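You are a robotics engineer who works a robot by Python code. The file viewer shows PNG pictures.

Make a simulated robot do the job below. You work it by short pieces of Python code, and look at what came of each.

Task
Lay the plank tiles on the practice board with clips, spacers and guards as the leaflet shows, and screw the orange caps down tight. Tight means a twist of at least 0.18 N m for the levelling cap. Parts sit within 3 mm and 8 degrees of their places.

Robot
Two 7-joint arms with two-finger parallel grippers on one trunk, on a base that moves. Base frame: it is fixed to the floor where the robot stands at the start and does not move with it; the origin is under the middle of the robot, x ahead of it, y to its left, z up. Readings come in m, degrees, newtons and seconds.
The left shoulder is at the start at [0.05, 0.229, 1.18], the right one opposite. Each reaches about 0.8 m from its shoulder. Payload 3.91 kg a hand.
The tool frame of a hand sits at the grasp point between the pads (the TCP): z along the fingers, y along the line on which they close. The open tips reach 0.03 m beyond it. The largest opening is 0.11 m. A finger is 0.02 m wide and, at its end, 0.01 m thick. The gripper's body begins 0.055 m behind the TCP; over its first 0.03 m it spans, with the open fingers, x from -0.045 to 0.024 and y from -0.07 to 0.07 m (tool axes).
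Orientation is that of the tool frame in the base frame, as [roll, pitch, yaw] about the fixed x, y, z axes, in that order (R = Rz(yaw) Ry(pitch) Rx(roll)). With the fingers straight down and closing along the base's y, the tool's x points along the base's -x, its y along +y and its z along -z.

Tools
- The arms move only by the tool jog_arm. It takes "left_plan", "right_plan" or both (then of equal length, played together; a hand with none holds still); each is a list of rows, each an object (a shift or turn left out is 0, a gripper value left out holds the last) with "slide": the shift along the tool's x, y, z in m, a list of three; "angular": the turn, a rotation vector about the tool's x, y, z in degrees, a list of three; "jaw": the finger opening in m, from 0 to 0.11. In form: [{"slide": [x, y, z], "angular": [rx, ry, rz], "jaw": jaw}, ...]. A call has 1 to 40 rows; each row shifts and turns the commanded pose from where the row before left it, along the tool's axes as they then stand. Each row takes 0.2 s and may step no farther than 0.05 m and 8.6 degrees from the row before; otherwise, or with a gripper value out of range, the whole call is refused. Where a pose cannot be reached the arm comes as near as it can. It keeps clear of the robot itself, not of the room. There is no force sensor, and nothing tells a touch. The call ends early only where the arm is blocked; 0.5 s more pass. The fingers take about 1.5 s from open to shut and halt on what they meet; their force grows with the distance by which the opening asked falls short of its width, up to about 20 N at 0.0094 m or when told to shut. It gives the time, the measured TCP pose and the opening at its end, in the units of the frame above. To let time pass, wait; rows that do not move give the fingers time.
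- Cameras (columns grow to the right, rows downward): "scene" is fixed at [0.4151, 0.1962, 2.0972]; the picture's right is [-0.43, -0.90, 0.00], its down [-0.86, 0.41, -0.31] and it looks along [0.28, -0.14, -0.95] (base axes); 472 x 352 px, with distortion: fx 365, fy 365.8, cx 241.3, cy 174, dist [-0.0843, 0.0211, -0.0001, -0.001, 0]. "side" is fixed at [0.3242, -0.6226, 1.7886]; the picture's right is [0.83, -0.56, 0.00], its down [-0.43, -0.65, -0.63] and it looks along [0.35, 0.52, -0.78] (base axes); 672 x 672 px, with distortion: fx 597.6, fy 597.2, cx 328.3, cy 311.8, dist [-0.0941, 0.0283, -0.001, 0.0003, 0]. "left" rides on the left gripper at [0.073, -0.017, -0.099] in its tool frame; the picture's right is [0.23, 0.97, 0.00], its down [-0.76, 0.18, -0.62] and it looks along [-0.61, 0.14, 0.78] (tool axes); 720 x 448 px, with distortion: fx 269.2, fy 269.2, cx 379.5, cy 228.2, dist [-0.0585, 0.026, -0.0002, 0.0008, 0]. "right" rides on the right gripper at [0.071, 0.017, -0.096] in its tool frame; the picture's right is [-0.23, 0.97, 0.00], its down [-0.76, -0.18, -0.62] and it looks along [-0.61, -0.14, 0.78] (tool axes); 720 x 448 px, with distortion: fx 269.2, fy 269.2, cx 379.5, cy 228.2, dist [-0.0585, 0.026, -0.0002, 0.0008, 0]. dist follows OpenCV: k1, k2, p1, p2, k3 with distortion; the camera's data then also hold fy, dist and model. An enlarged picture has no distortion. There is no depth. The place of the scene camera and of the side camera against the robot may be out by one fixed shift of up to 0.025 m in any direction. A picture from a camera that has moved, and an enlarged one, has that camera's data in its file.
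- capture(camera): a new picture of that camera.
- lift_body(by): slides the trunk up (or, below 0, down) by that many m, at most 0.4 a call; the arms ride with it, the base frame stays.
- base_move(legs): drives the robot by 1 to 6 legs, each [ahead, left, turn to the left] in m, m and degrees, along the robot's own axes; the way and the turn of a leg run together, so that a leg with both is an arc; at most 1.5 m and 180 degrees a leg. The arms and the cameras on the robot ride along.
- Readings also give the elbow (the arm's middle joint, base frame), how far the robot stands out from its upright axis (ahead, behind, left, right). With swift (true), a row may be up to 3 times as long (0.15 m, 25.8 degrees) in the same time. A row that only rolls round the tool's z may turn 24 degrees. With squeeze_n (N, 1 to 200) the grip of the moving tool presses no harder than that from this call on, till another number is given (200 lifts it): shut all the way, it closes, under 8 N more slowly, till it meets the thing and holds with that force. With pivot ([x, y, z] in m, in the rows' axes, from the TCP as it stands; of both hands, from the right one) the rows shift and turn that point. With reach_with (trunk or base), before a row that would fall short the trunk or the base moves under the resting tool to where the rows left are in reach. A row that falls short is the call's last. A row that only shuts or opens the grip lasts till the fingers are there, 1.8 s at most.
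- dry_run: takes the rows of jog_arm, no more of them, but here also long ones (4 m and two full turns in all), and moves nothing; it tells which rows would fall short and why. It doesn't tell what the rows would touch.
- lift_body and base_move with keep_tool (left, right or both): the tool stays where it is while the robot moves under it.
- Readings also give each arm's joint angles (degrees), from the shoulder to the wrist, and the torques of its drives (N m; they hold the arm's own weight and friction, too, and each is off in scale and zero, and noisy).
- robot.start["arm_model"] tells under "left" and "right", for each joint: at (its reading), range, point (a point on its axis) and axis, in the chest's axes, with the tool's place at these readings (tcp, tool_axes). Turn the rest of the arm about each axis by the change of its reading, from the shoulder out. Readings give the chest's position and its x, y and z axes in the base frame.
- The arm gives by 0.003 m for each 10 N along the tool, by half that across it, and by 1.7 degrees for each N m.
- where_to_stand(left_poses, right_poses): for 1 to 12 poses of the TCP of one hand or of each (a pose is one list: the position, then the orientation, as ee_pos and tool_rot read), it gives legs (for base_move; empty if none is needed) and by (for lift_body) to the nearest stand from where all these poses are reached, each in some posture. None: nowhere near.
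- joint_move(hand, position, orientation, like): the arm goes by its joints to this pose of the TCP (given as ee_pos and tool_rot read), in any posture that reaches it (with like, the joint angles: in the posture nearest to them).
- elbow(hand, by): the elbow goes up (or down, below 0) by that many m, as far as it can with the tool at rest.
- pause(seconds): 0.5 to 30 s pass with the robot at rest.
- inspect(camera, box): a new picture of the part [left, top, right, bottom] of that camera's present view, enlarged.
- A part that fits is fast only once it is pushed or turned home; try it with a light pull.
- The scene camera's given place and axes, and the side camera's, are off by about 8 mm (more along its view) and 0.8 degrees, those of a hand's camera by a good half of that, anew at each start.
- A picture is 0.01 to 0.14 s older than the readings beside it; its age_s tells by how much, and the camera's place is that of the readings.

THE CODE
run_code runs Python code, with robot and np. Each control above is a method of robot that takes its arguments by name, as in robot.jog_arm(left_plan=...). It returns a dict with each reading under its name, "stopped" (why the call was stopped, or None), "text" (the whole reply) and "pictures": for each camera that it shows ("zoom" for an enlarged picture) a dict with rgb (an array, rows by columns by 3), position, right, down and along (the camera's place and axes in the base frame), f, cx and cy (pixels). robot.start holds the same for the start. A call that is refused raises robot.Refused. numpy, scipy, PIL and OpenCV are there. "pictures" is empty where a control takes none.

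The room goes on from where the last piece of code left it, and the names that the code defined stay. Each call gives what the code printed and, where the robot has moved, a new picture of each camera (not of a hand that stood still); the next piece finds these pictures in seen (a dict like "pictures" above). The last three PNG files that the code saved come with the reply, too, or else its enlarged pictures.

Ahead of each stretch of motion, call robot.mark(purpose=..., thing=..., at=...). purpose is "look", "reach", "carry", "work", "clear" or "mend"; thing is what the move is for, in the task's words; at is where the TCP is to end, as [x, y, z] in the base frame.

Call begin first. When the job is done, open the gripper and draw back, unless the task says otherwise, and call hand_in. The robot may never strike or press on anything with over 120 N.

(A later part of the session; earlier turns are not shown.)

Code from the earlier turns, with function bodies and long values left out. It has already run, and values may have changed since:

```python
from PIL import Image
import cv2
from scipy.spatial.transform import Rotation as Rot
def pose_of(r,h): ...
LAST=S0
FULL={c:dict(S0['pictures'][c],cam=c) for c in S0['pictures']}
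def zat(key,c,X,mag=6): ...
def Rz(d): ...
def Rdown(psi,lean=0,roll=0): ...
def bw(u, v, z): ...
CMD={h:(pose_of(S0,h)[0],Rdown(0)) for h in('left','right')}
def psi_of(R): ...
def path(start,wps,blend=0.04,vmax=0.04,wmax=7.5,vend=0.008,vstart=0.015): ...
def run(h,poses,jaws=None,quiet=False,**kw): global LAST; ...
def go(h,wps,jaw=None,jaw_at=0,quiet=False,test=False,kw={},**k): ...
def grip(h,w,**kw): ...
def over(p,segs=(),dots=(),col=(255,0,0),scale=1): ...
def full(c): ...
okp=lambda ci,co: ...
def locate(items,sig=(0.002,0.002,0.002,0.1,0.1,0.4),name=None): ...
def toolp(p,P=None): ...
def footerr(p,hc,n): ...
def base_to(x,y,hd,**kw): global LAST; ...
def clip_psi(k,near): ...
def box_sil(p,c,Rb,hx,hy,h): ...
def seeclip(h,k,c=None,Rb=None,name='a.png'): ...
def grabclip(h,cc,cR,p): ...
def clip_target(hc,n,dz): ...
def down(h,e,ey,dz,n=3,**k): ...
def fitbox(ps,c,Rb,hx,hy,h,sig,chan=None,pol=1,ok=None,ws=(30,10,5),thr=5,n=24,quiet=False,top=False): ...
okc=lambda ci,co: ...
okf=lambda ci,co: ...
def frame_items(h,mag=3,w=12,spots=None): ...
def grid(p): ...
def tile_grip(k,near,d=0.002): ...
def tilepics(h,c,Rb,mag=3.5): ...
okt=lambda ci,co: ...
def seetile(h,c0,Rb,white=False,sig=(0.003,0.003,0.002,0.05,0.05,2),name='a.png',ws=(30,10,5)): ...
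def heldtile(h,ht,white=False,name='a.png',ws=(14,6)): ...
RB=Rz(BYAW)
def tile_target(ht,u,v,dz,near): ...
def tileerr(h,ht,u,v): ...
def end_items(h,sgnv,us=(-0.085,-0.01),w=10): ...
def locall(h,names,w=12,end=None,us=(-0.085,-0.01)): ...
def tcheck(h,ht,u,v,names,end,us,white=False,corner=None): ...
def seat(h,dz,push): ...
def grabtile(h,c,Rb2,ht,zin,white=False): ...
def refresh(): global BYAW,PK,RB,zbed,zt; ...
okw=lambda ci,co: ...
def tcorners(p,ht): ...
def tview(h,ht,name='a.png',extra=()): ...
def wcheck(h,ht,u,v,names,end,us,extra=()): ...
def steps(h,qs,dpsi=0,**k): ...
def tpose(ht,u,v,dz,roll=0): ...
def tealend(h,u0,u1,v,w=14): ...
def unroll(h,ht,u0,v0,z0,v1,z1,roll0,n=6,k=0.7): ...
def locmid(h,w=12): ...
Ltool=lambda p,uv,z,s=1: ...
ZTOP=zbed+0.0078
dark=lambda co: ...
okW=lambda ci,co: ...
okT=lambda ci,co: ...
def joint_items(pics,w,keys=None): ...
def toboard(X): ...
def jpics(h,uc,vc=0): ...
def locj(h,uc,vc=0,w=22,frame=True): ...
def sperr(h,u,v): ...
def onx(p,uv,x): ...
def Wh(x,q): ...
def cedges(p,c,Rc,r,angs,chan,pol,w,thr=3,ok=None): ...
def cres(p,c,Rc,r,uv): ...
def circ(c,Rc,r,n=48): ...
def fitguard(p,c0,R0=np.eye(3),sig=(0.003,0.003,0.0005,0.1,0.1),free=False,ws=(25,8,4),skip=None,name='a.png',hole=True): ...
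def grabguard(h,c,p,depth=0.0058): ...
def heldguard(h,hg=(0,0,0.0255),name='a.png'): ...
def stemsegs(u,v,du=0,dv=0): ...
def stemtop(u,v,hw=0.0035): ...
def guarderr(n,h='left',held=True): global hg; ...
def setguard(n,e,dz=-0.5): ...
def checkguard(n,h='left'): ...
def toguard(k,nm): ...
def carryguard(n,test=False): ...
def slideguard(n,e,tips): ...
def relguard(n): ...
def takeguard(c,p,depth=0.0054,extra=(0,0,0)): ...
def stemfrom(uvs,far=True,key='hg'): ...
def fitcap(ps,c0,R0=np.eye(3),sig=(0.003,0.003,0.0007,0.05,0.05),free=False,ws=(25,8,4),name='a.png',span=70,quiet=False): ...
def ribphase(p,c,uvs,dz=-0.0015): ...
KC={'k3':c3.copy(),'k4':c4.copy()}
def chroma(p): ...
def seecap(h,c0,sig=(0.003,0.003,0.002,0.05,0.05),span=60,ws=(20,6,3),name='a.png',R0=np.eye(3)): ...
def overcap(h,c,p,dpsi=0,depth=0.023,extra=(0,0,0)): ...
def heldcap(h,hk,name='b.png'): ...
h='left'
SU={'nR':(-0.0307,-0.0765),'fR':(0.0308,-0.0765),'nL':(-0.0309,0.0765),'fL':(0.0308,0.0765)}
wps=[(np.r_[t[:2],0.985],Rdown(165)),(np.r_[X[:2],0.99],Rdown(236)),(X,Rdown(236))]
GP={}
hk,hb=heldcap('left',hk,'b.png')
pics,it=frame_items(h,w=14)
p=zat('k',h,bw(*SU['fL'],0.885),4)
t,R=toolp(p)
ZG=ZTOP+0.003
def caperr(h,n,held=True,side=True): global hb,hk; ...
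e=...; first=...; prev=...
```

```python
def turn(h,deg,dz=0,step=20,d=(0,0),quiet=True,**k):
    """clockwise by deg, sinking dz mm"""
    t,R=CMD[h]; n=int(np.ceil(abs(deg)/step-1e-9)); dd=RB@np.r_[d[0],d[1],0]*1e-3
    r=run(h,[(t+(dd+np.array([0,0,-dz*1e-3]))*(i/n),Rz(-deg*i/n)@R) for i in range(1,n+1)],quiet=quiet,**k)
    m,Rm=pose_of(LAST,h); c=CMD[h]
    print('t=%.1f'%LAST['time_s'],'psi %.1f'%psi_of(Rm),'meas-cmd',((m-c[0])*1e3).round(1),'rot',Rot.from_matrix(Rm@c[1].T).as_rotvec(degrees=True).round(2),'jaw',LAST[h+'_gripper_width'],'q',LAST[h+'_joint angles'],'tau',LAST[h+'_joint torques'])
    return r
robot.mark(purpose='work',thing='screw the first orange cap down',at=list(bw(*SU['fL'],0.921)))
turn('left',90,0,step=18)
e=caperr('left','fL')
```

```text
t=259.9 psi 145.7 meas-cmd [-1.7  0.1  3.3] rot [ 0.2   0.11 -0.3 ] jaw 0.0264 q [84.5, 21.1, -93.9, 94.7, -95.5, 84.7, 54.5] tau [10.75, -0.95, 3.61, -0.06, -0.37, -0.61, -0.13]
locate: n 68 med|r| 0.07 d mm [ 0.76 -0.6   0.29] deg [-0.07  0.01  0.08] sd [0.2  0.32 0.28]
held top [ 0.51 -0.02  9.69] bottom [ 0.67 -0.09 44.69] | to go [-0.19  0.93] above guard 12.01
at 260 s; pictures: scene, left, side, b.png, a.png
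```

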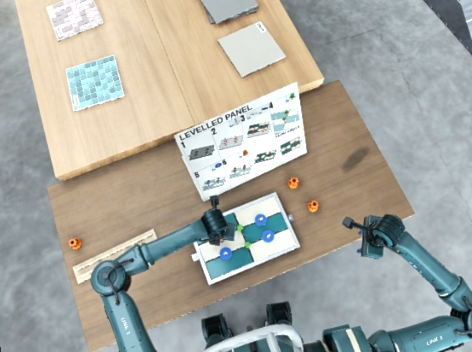

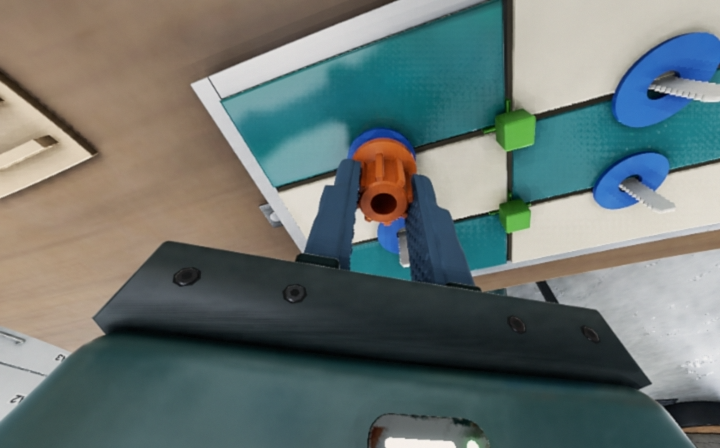

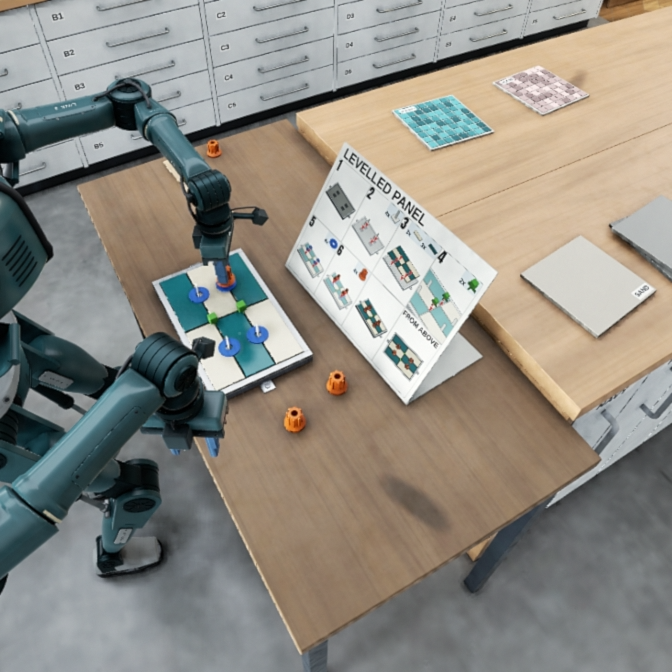

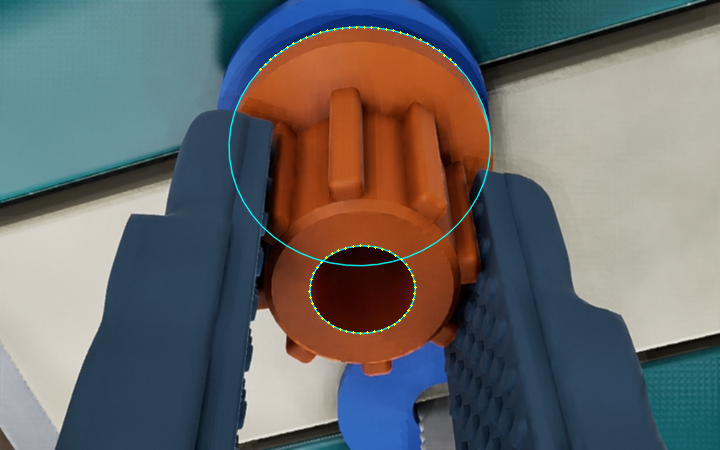

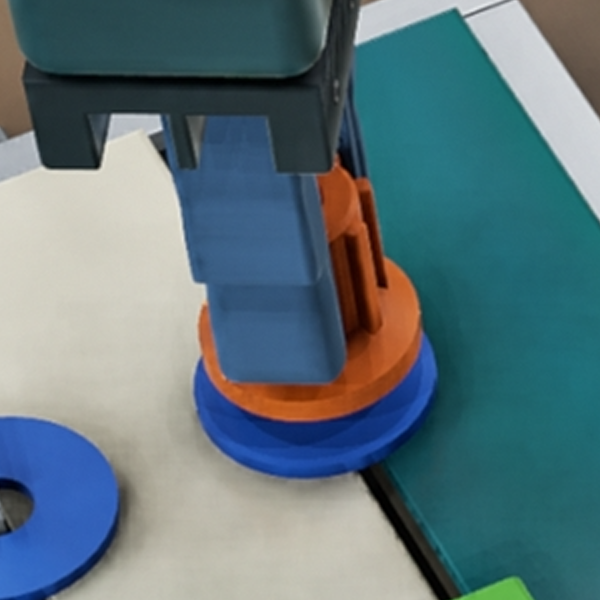

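```python
turn('left',100,0,step=20,d=(0.2,0.4))
e=caperr('left','fL')
```

```text
t=261.2 psi 46.1 meas-cmd [-1.1  1.1  3.2] rot [-0.21 -0.22  0.1 ] jaw 0.0264 q [85.9, 21.3, -95.9, 95.1, -94.6, 82.9, -44.9] tau [10.48, -0.17, 4.34, 0.57, 0.09, -0.37, -0.13]
locate: n 81 med|r| 0.07 d mm [-0.36 -1.1  -0.28] deg [ 0.09 -0.    0.09] sd [0.19 0.25 0.08]
held top [ 0.54 -0.03  9.65] bottom [ 0.74 -0.08 44.65] | to go [0.45 0.51] above guard 10.99
at 261 s; pictures: scene, left, side, b.png, a.png
```

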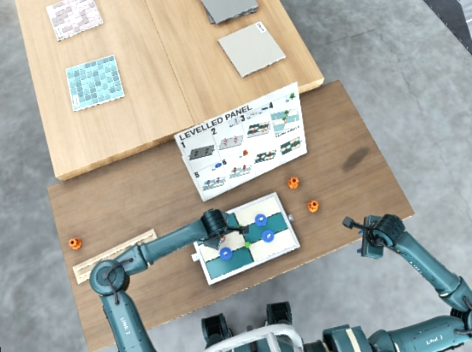

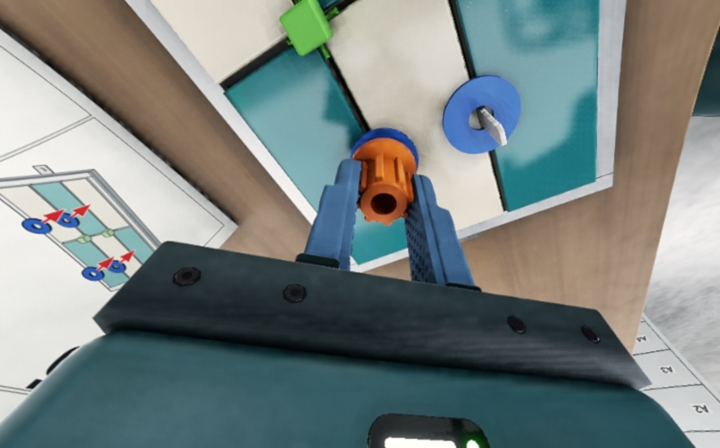

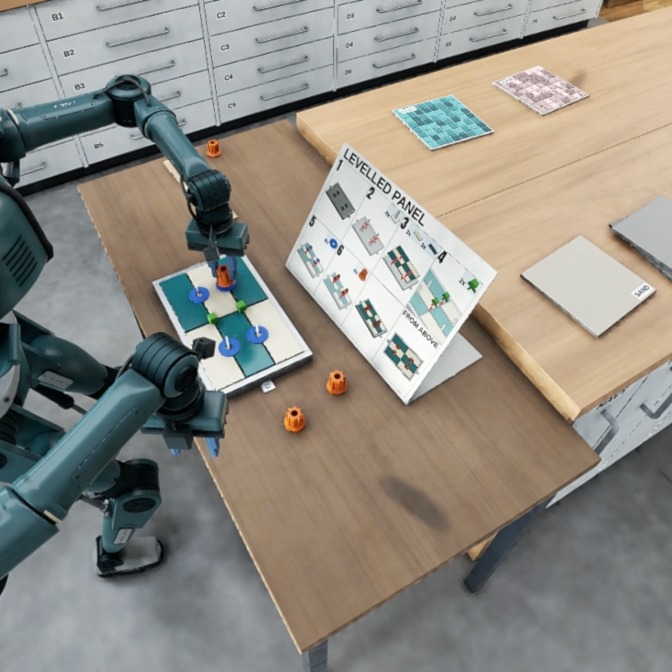

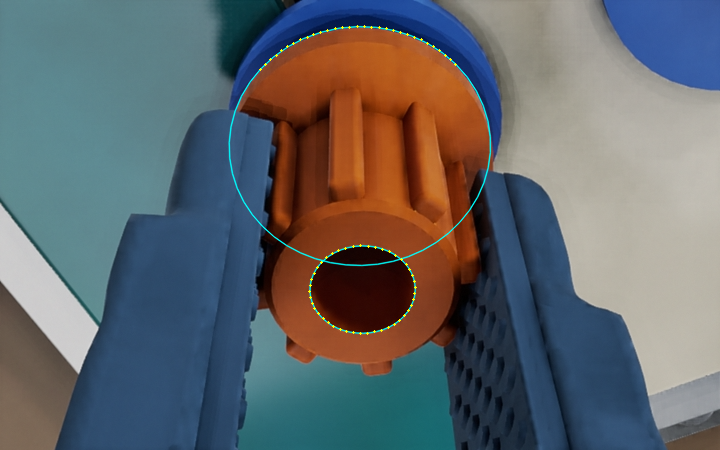

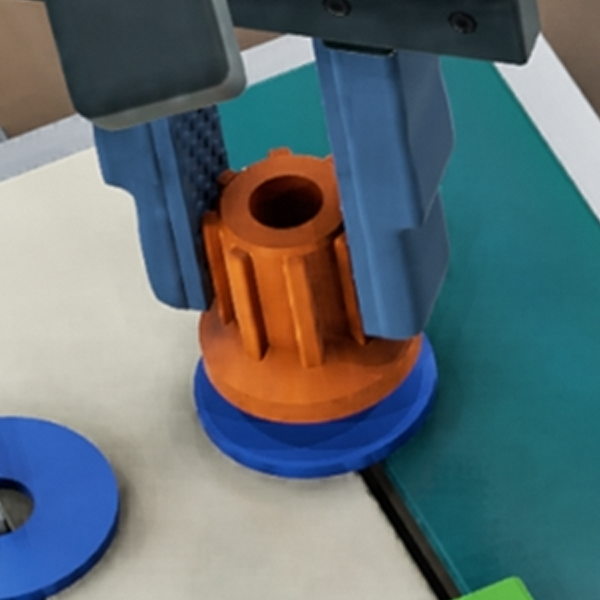

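```python
turn('left',110,0.3,step=22,d=(0.3,0.3))
e=caperr('left','fL')
```

```text
t=262.7 psi -64.1 meas-cmd [-1.4 -1.3  2.5] rot [-0.22  0.23 -0.1 ] jaw 0.0264 q [87.9, 21.0, -98.2, 94.7, -92.4, 81.0, -155.4] tau [11.4, -0.18, 4.02, -0.02, 0.05, 0.22, -0.13]
locate: n 84 med|r| 0.08 d mm [0.57 0.1  0.03] deg [-0.01 -0.02  0.03] sd [0.22 0.09 0.08]
held top [ 0.52 -0.02  9.67] bottom [ 0.62 -0.19 44.67] | to go [ 0.13 -0.08] above guard 10.05
at 263 s; pictures: scene, left, side, b.png, a.png
```

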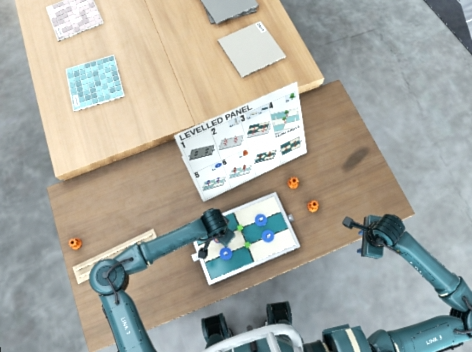

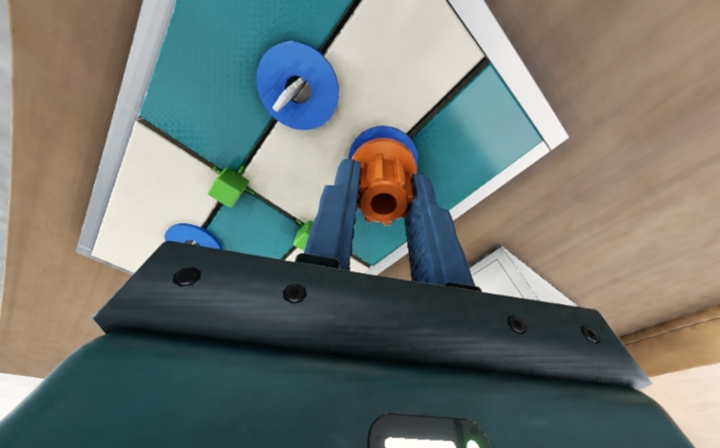

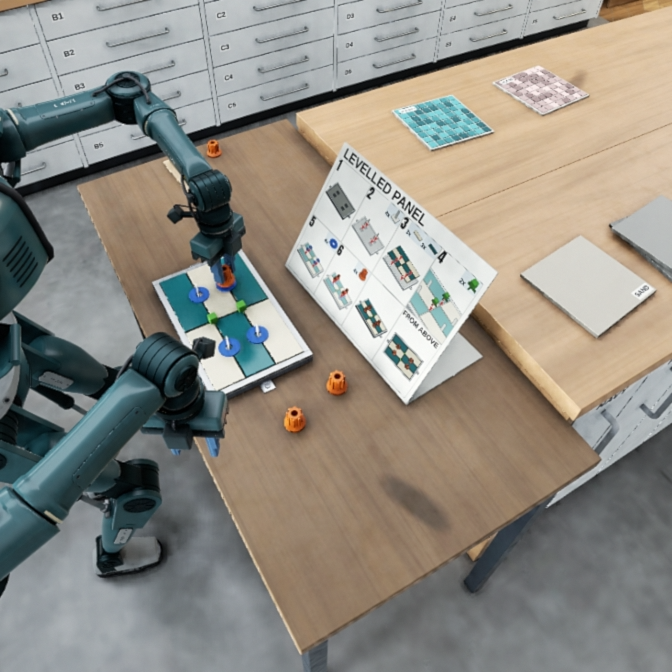

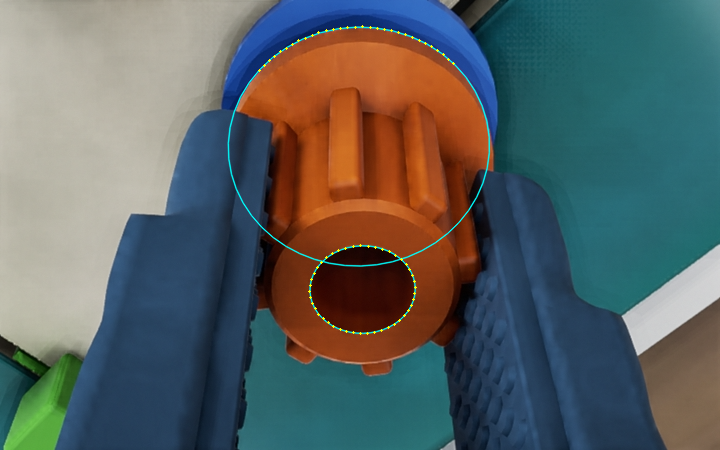

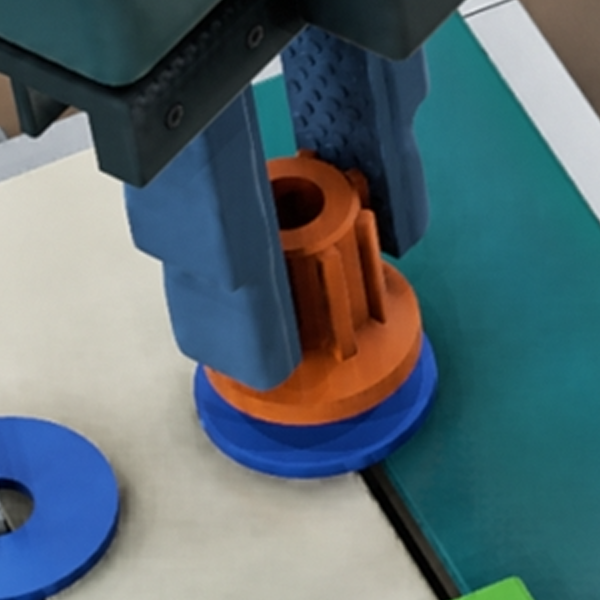

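```python
def rewind(h,n,deg=315,w=0.038,dz=0):
    grip(h,w,quiet=True)
    turn(h,-deg,dz,step=23)
    pics,it=frame_items(h,w=14); locate(it,sig=(0.002,0.002,0.002,0.1,0.1,0.4))
    p=full(h); t,R=toolp(p)
    c,Rc,p=seecap(h,t+R@np.array([0,0,hk[2]]),sig=(0.003,0.003,0.003,2,2),span=50,ws=(22,6,3),name='b.png')
    t,R=toolp(p); b=c-Rc[:,2]*0.035; m=(c+b)/2
    print('  cap bottom on board',(toboard(b)*1e3).round(2),'above guard %.2f'%((b[2]-ZG)*1e3))
    return RB.T@(m-t)*1e3,R.T@(c-t),(b[2]-ZG)*1e3
d,hk,gap=rewind('left','fL',dz=-1.0); print(d)
```

```text
t=266.7 psi -109.0 meas-cmd [-0.1  1.4 -0.3] rot [-0.19 -0.25  0.  ] jaw 0.0382 q [82.7, 21.8, -91.5, 95.4, -97.3, 86.3, 159.8] tau [13.62, -0.25, 6.54, 0.76, -0.08, 0.01, -0.08]
locate: n 57 med|r| 0.06 d mm [-0.15  0.01 -0.34] deg [-0.  0. -0.] sd [0.25 2.   0.12]
cap [0.6201 0.1765 0.9212] d mm [-0.71 -1.14  1.66] tilt [0.09 0.06] rf,rb,H [19.    6.33 35.  ] n [34, 45] med 0.06 sd [0.03 0.15 0.21]
  cap top in tool mm [-1.31 -0.29  8.01] bottom [-1.18 -0.54 43.01]
  cap bottom on board [ 30.45  77.05 886.24] above guard 10.26
[ -0.6099  -1.195  -25.5126]
at 267 s; pictures: scene, left, side, b.png
```

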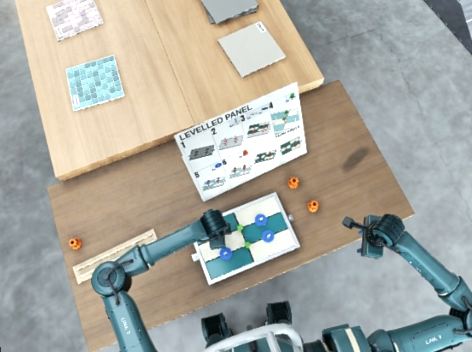

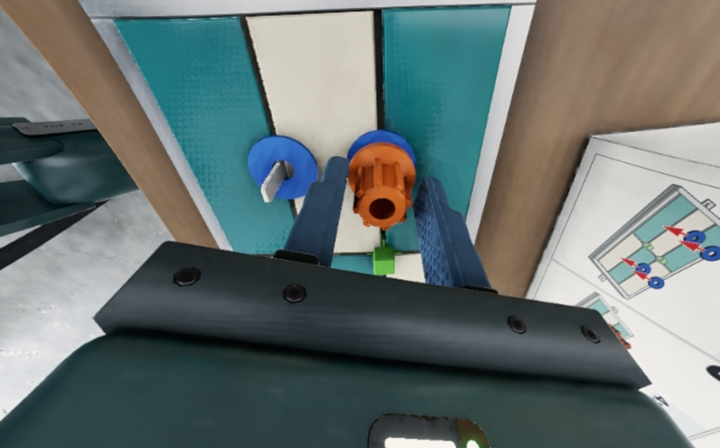

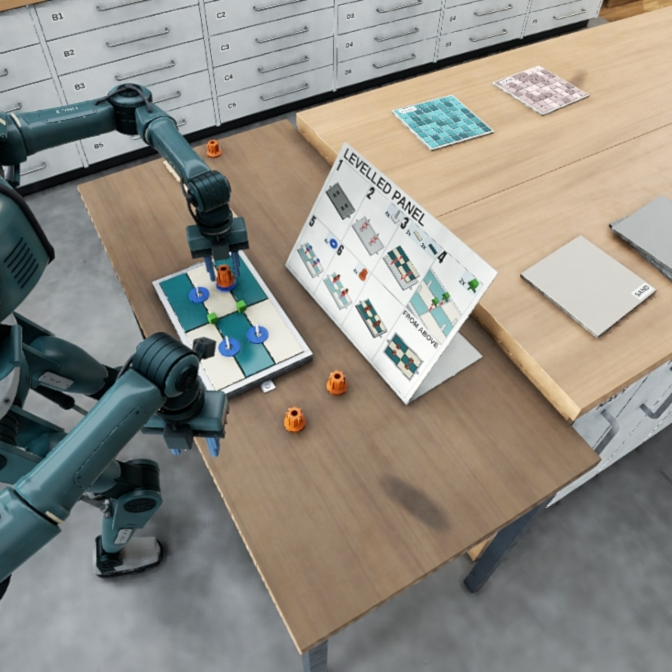

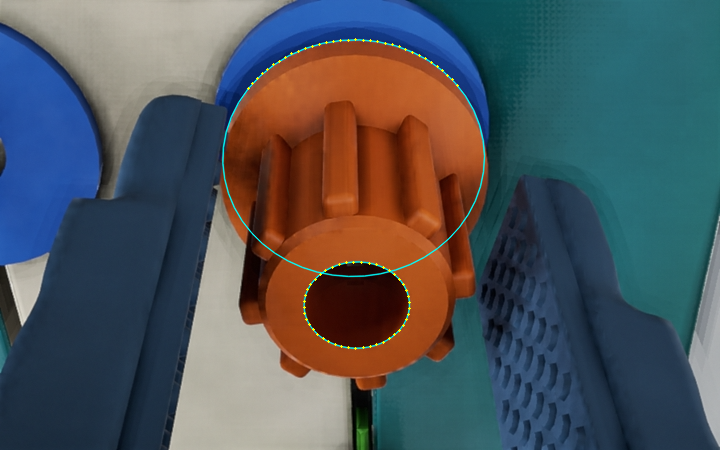

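```python
def regrip(h,d,gain=0.8,dz=0):
    t,R=CMD[h]; dd=np.r_[d[0],d[1],0]*gain if np.hypot(d[0],d[1])>0.5 else np.zeros(3); dd[2]=dz
    if np.abs(dd).max()>0:
        P_=(t+RB@dd*1e-3,R); run(h,[P_,P_],[None,0.0],quiet=True)
    else: grip(h,0.0,quiet=True)
    print('jaw',LAST[h+'_gripper_width'],'tau7',LAST[h+'_joint torques'][6])
regrip('left',d)
hk[:2]=0
turn('left',315,2.4,step=23)
e=caperr('left','fL')
```

```text
jaw 0.0267 tau7 -0.11
t=270.7 psi -64.2 meas-cmd [-1.   0.5 -0.7] rot [-0.09  0.18 -0.2 ] jaw 0.0264 q [88.1, 20.8, -98.7, 94.6, -92.4, 80.8, -155.3] tau [14.27, -0.79, 6.23, 0.5, -0.18, -0.08, -0.11]
locate: n 84 med|r| 0.06 d mm [0.95 0.04 0.01] deg [ 0.02 -0.    0.05] sd [0.21 0.08 0.08]
held top [-0.08  0.02  7.77] bottom [-0.03 -0.26 42.77] | to go [ 0.28 -0.  ] above guard 7.91
at 271 s; pictures: scene, left, side, b.png, a.png
```

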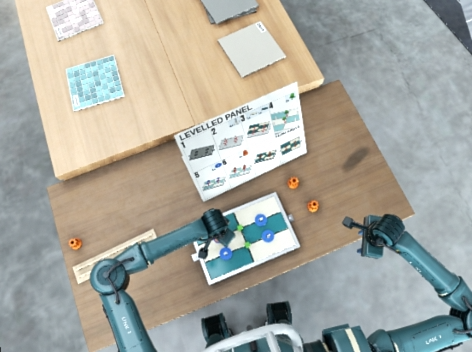

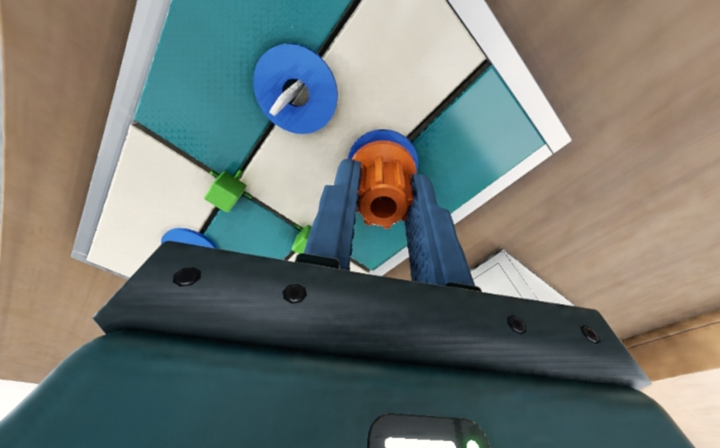

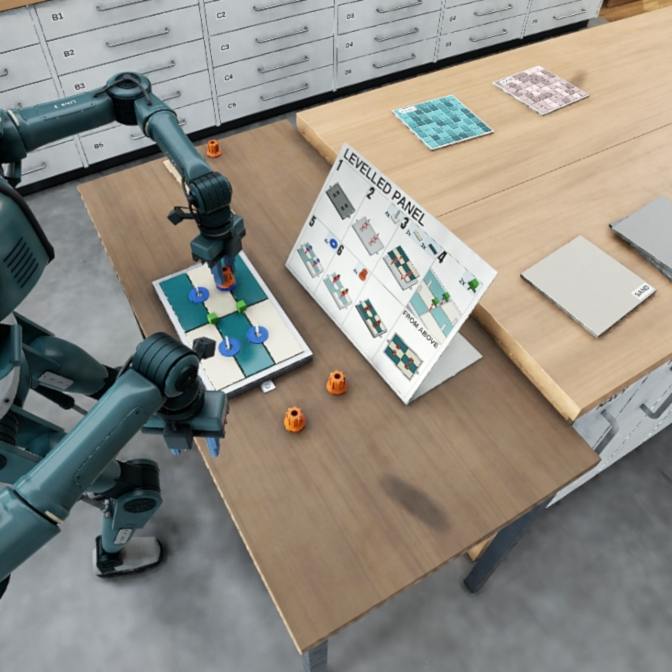

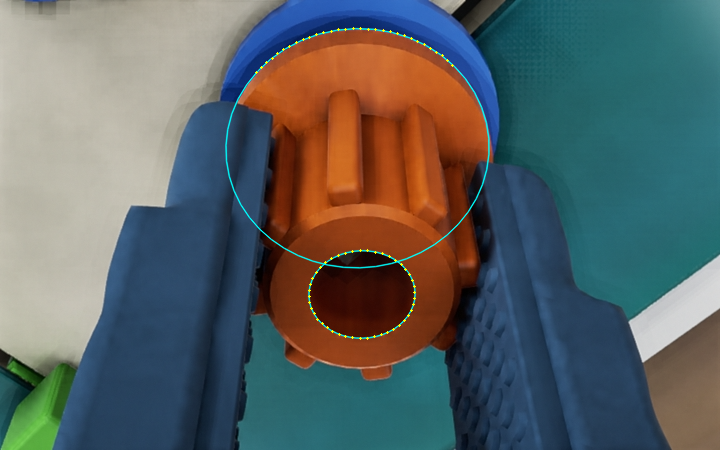

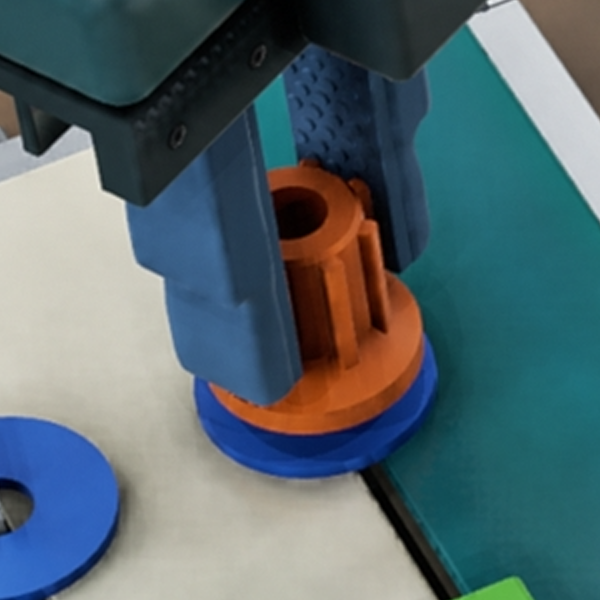

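```python
def cycle(h,n,deg=315):
    global hk
    d,hk,gap=rewind(h,n); print('  offset',d[:2].round(2))
    assert np.hypot(d[0],d[1])<2.5 and 0.0045<hk[2]<0.014
    regrip(h,d); hk[:2]=0
    turn(h,deg,2.5*deg/360,step=23)
    return caperr(h,n)
for i in range(2):
    e=cycle('left','fL'); assert abs(LAST['left_joint torques'][6])<0.25
```

```text
t=274.5 psi -109.2 meas-cmd [ 0.1  0.7 -1.1] rot [ 0.03 -0.22 -0.2 ] jaw 0.0382 q [81.5, 21.2, -91.4, 94.9, -98.5, 86.2, 159.7] tau [13.54, -0.51, 6.18, 0.52, -0.1, -0.04, -0.06]
locate: n 58 med|r| 0.06 d mm [-0.09  0.01 -0.07] deg [-0.    0.    0.11] sd [0.25 2.   0.12]
cap [0.6204 0.1766 0.9186] d mm [0.3  0.53 0.47] tilt [0.04 0.15] rf,rb,H [19.    6.33 35.  ] n [34, 45] med 0.07 sd [0.03 0.14 0.21]
  cap top in tool mm [0.6  0.11 7.3 ] bottom [ 0.59 -0.14 42.3 ]
  cap bottom on board [ 30.62  77.09 883.56] above guard 7.58
  offset [0.25 0.55]
jaw 0.0264 tau7 -0.09
t=278.4 psi -64.3 meas-cmd [-0.8  0.6 -1.7] rot [-0.13  0.05 -0.3 ] jaw 0.0262 q [88.3, 21.0, -99.4, 94.9, -92.5, 80.0, -155.1] tau [13.77, -0.17, 6.66, 0.38, -0.1, 0.0, -0.1]
locate: n 84 med|r| 0.06 d mm [ 0.56  0.28 -0.19] deg [0.03 0.   0.1 ] sd [0.21 0.08 0.08]
held top [0.2  0.02 6.81] bottom [ 0.09 -0.26 41.81] | to go [ 0.35 -0.26] above guard 5.32
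t=282.2 psi -109.1 meas-cmd [-1.3 -1.3 -0.3] rot [-0.  -0.  -0.1] jaw 0.0383 q [82.3, 21.3, -91.7, 94.9, -97.6, 86.1, 159.6] tau [14.08, 0.02, 6.38, 0.95, -0.09, -0.04, 0.01]
locate: n 59 med|r| 0.06 d mm [ 0.1  -0.01 -0.69] deg [-0.05  0.    0.02] sd [0.24 2.   0.12]
cap [0.6203 0.1759 0.916 ] d mm [-0.15  0.32 -1.26] tilt [0.05 0.12] rf,rb,H [19.    6.33 35.  ] n [34, 45] med 0.08 sd [0.03 0.14 0.21]
  cap top in tool mm [ 0.25 -0.25  8.07] bottom [ 0.29 -0.38 43.07]
  cap bottom on board [ 30.6   76.46 880.95] above guard 4.97
  offset [-0.2   0.31]
jaw 0.0262 tau7 -0.11
t=286.1 psi -64.3 meas-cmd [-0.1  0.6 -0.5] rot [-0.09 -0.04 -0.3 ] jaw 0.0262 q [88.3, 20.7, -100.0, 94.7, -92.7, 79.5, -155.0] tau [13.23, 0.02, 6.31, 0.06, -0.11, 0.26, -0.09]
locate: n 83 med|r| 0.06 d mm [ 0.41 -0.42 -0.73] deg [ 0.07 -0.    0.12] sd [0.21 0.08 0.08]
held top [0.79 0.03 7.98] bottom [ 0.68 -0.24 42.98] | to go [ 0.26 -0.3 ] above guard 2.51
at 286 s; pictures: scene, left, side, b.png, a.png
```

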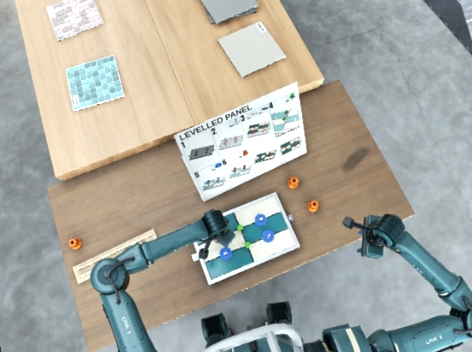

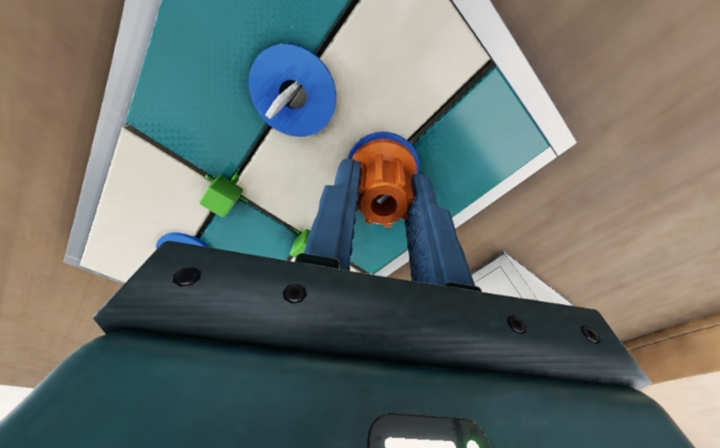

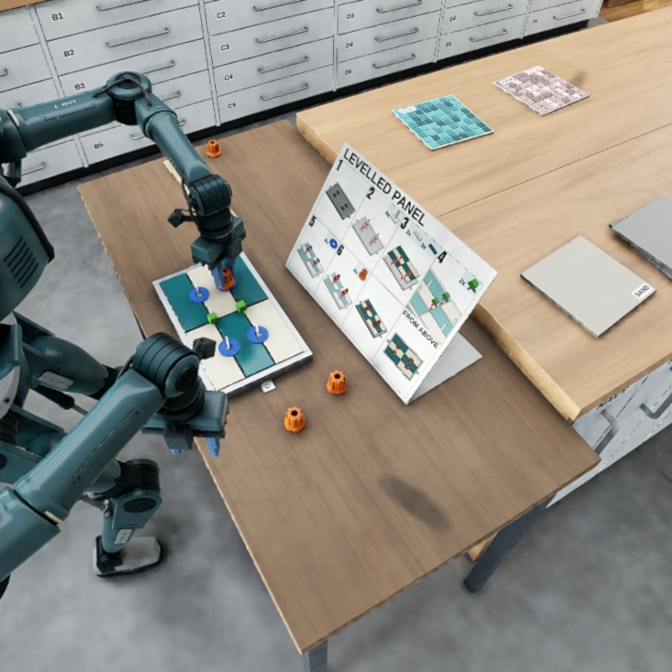

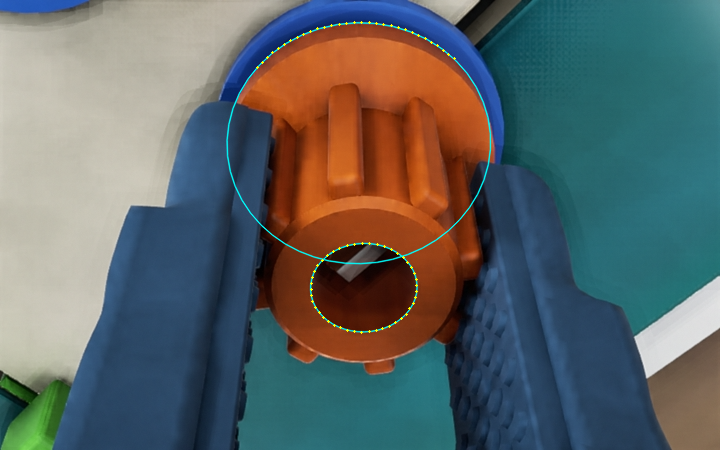

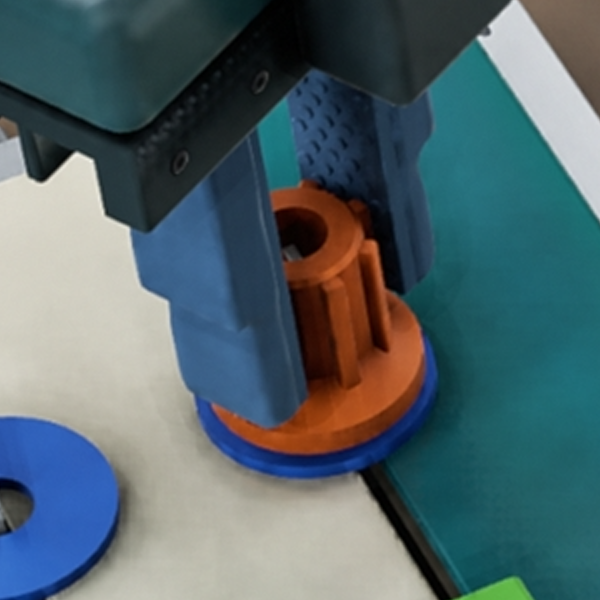

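```python
PITCH=3.0
def snug(h,base,step=15,lim=0.16,maxq=158):
    sg=-1 if h=='left' else 1
    while sg*LAST[h+'_joint angles'][6]+step<=maxq:
        turn(h,step,PITCH*step/360)
        if sg*(LAST[h+'_joint torques'][6]-base)>lim: return True
    return False
h='left'; n='fL'
d,hk,gap=rewind(h,n); print('  offset',d[:2].round(2))
assert np.hypot(d[0],d[1])<2.5
regrip(h,d); hk[:2]=0
turn(h,200,PITCH*200/360,step=23)
print(snug(h,-0.11,step=16,lim=0.12))
e=caperr(h,n)
```

```text
t=290.1 psi -109.0 meas-cmd [-0.6 -0.8 -2.1] rot [-0.07 -0.19 -0.  ] jaw 0.0383 q [81.1, 21.3, -91.2, 94.7, -98.8, 86.1, 159.6] tau [13.59, 0.07, 6.35, 0.97, -0.09, -0.09, -0.03]
locate: n 56 med|r| 0.05 d mm [ 0.44 -0.03 -0.99] deg [ 0.   -0.    0.05] sd [0.24 2.   0.12]
cap [0.6203 0.1766 0.9133] d mm [-0.59  0.39  1.33] tilt [-0.03  0.11] rf,rb,H [19.    6.33 35.  ] n [34, 45] med 0.07 sd [0.03 0.14 0.2 ]
  cap top in tool mm [ 0.17 -0.68  6.65] bottom [ 0.17 -0.88 41.65]
  cap bottom on board [ 30.57  77.11 878.28] above guard 2.30
  offset [-0.62  0.32]
jaw 0.0263 tau7 -0.13
t=292.9 psi 51.1 meas-cmd [-2.5  1.2 -1.2] rot [-0.01  0.14  0.1 ] jaw 0.0263 q [86.1, 20.9, -98.0, 94.4, -94.3, 81.0, -40.1] tau [12.83, -0.67, 5.46, 0.61, 0.08, -0.07, -0.27]
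t=293.5 psi 35.6 meas-cmd [-2.5  1.2 -1.2] rot [0.02 0.14 0.6 ] jaw 0.0271 q [86.2, 20.9, -98.2, 94.4, -94.2, 80.8, -55.5] tau [13.26, -0.68, 5.47, 1.11, -0.18, -0.1, -0.56]
True
locate: n 82 med|r| 0.06 d mm [ 1.15 -0.55 -0.49] deg [ 0.05 -0.01  0.12] sd [0.17 0.21 0.08]
held top [ 0.13 -0.01  7.04] bottom [ 0.07 -0.12 42.04] | to go [0.56 0.18] above guard 1.15
at 294 s; pictures: scene, left, side, b.png, a.png
```

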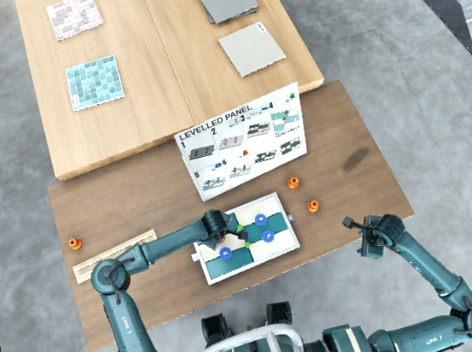

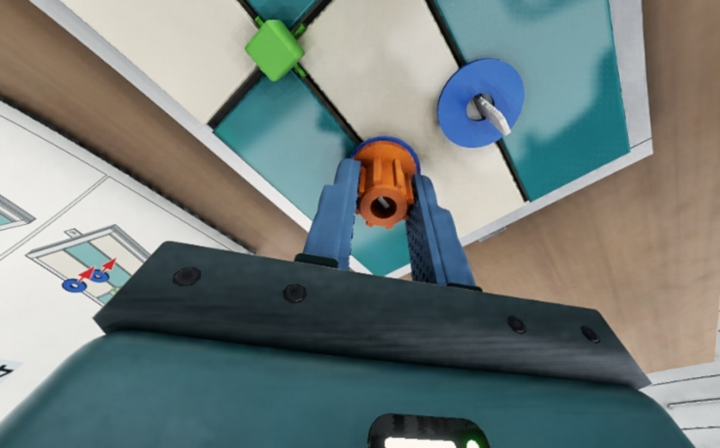

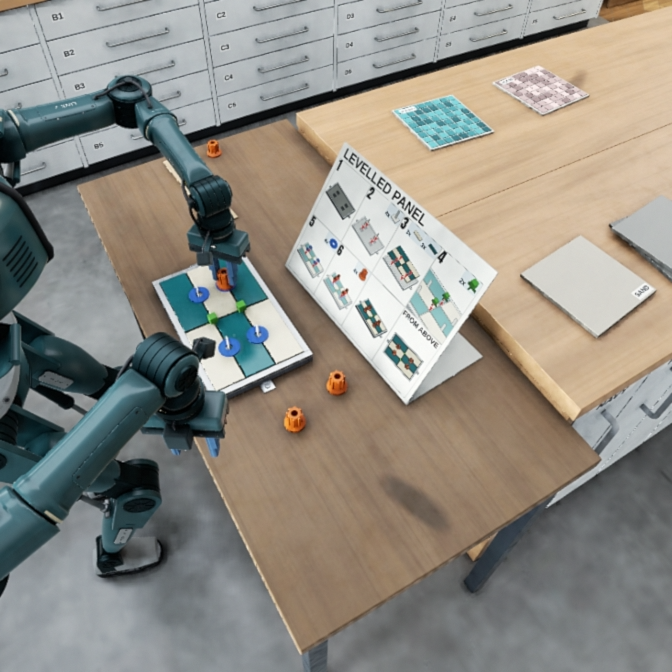

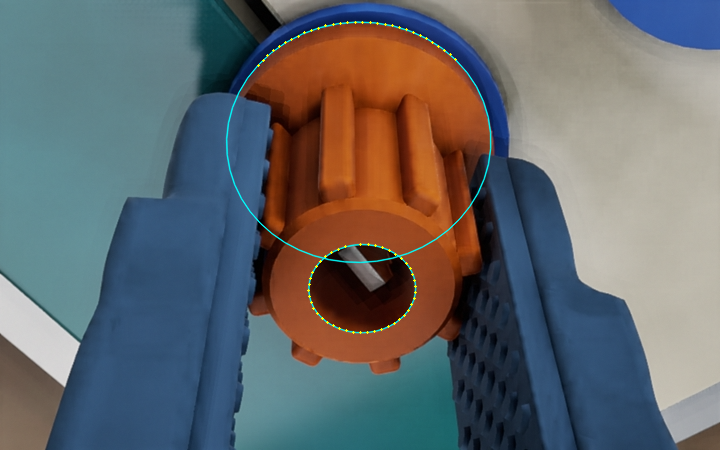

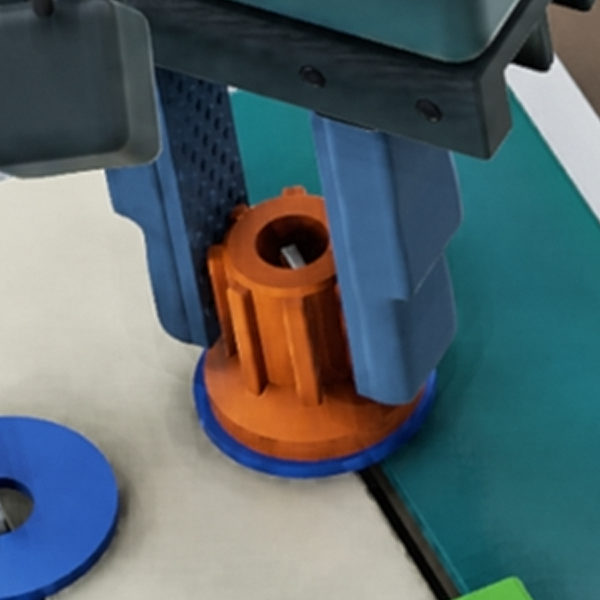

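```python
h='left'; t,R=CMD[h]
robot.mark(purpose='clear',thing='first orange cap',at=[t[0],t[1],0.99])
grip(h,0.040)
p=full(h); tt,RR=toolp(p); c,Rc,p=seecap(h,tt+RR@hk,sig=(0.003,0.003,0.003,2,2),span=50,name='b.png')
k=KC['k4']
wps=[(np.r_[t[:2],0.99],Rz(10)@R),(np.r_[k[:2],0.985],Rdown(150.8)),(np.r_[k[:2],0.925],Rdown(150.8))]
go(h,wps,blend=0.035,test=True,wmax=8.3)
ps=path(CMD[h],wps,blend=0.035,wmax=8.3)
print([(round(x[0][2],3),round(psi_of(x[1]))) for x in ps[:5]])
```

```text
left t=294.1 pos [0.6201 0.1749 0.9176] psi 34.9 tilt [-0.14  0.02] | meas-cmd mm [-0.3 -1.3 -3. ] deg [ 0.02  0.14 -0.1 ] jaw 0.0409 
   q [86.1, 20.8, -98.2, 94.4, -94.3, 80.7, -56.0] tau [13.63, -0.39, 6.69, 0.3, -0.05, 0.01, -0.12] stopped None
cap [0.6201 0.1756 0.9125] d mm [ 0.09 -0.02  1.28] tilt [-0.07 -0.09] rf,rb,H [19.    6.33 35.  ] n [34, 45] med 0.06 sd [0.09 0.11 0.2 ]
  cap top in tool mm [ 0.06 -0.08  5.76] bottom [ 0.02 -0.19 40.76]
19 rows
every row is in reach
[(np.float64(0.941), 38), (np.float64(0.973), 43), (np.float64(0.989), 49), (np.float64(0.989), 57), (np.float64(0.989), 65)]
at 294 s; pictures: scene, left, side, b.png
```

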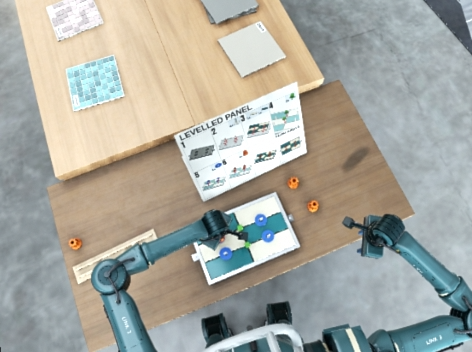

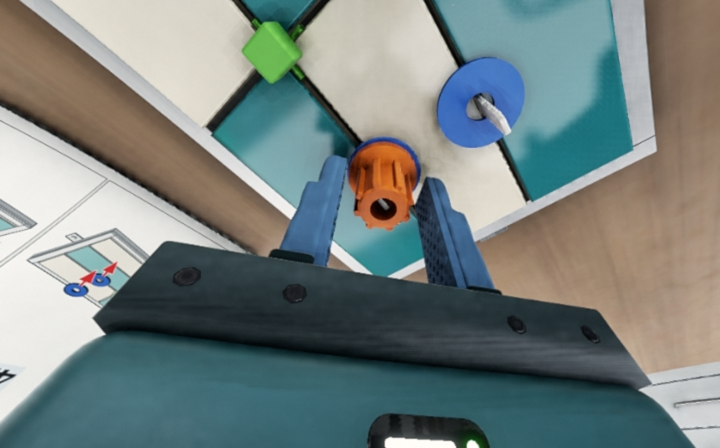

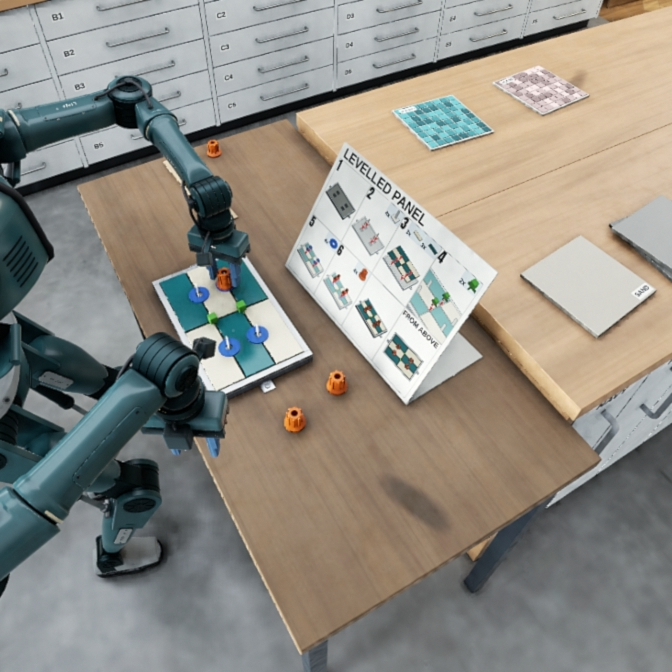

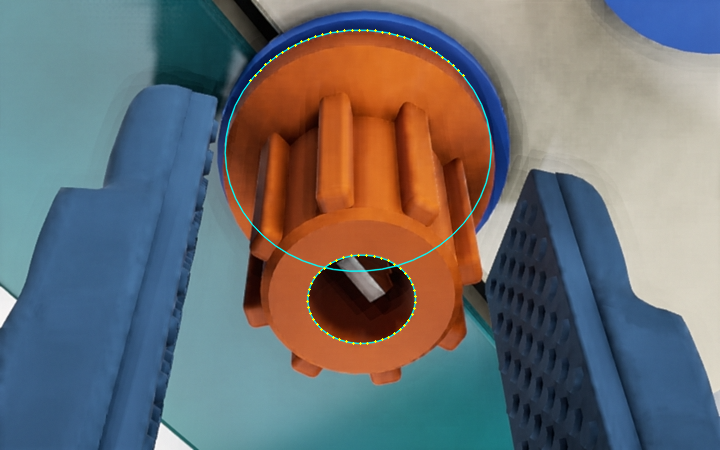

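```python
robot.mark(purpose='reach',thing='second orange cap',at=[k[0],k[1],0.894])
js=[None]*len(ps); js[4]=0.048
run(h,ps,js)
c,Rc,p=seecap(h,k,name='b.png')
c,Rc,p=overcap('left',c,p,0,extra=(0,0,-0.0005))
```

```text
left t=298.4 pos [0.8163 0.6307 0.919 ] psi 150.5 tilt [-0.04  0.14] | meas-cmd mm [ 1.4 -2.2 -6. ] deg [ 0.14  0.04 -0.3 ] jaw 0.0475 
   q [84.8, 58.8, -96.7, 53.9, -85.7, 79.5, -19.7] tau [12.35, 1.26, 5.01, -0.3, -0.13, -0.09, -0.04] stopped None
cap [0.8152 0.6338 0.8845] d mm [ 0.35  0.87 -0.46] tilt [ 0.02 -0.  ] rf,rb,H [19.    6.33 35.  ] n [41, 45] med 0.07 sd [0.09 0.04 0.18]
  cap top in tool mm [-2.07 -1.77 34.72] bottom [-1.99 -1.73 69.72]
to go [ -1.    2.7 -26.5]
left t=299.4 pos [0.8145 0.6352 0.8949] psi 150.5 tilt [-0.04  0.14] | meas-cmd mm [ 0.6 -0.4 -3.6] deg [ 0.14  0.04 -0.3 ] jaw 0.0418 
   q [81.7, 58.0, -96.6, 51.8, -85.0, 76.7, -21.1] tau [12.81, 1.7, 4.75, -0.25, -0.14, -0.09, -0.02] stopped None
cap [0.815  0.6343 0.8845] d mm [-0.25  0.53  0.02] tilt [0.05 0.01] rf,rb,H [19.    6.33 35.  ] n [41, 45] med 0.12 sd [0.08 0.03 0.13]
  cap top in tool mm [ 0.54  1.59 10.46] bottom [ 0.62  1.6  45.46]
at 299 s; pictures: scene, left, side, b.png, a.png
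```

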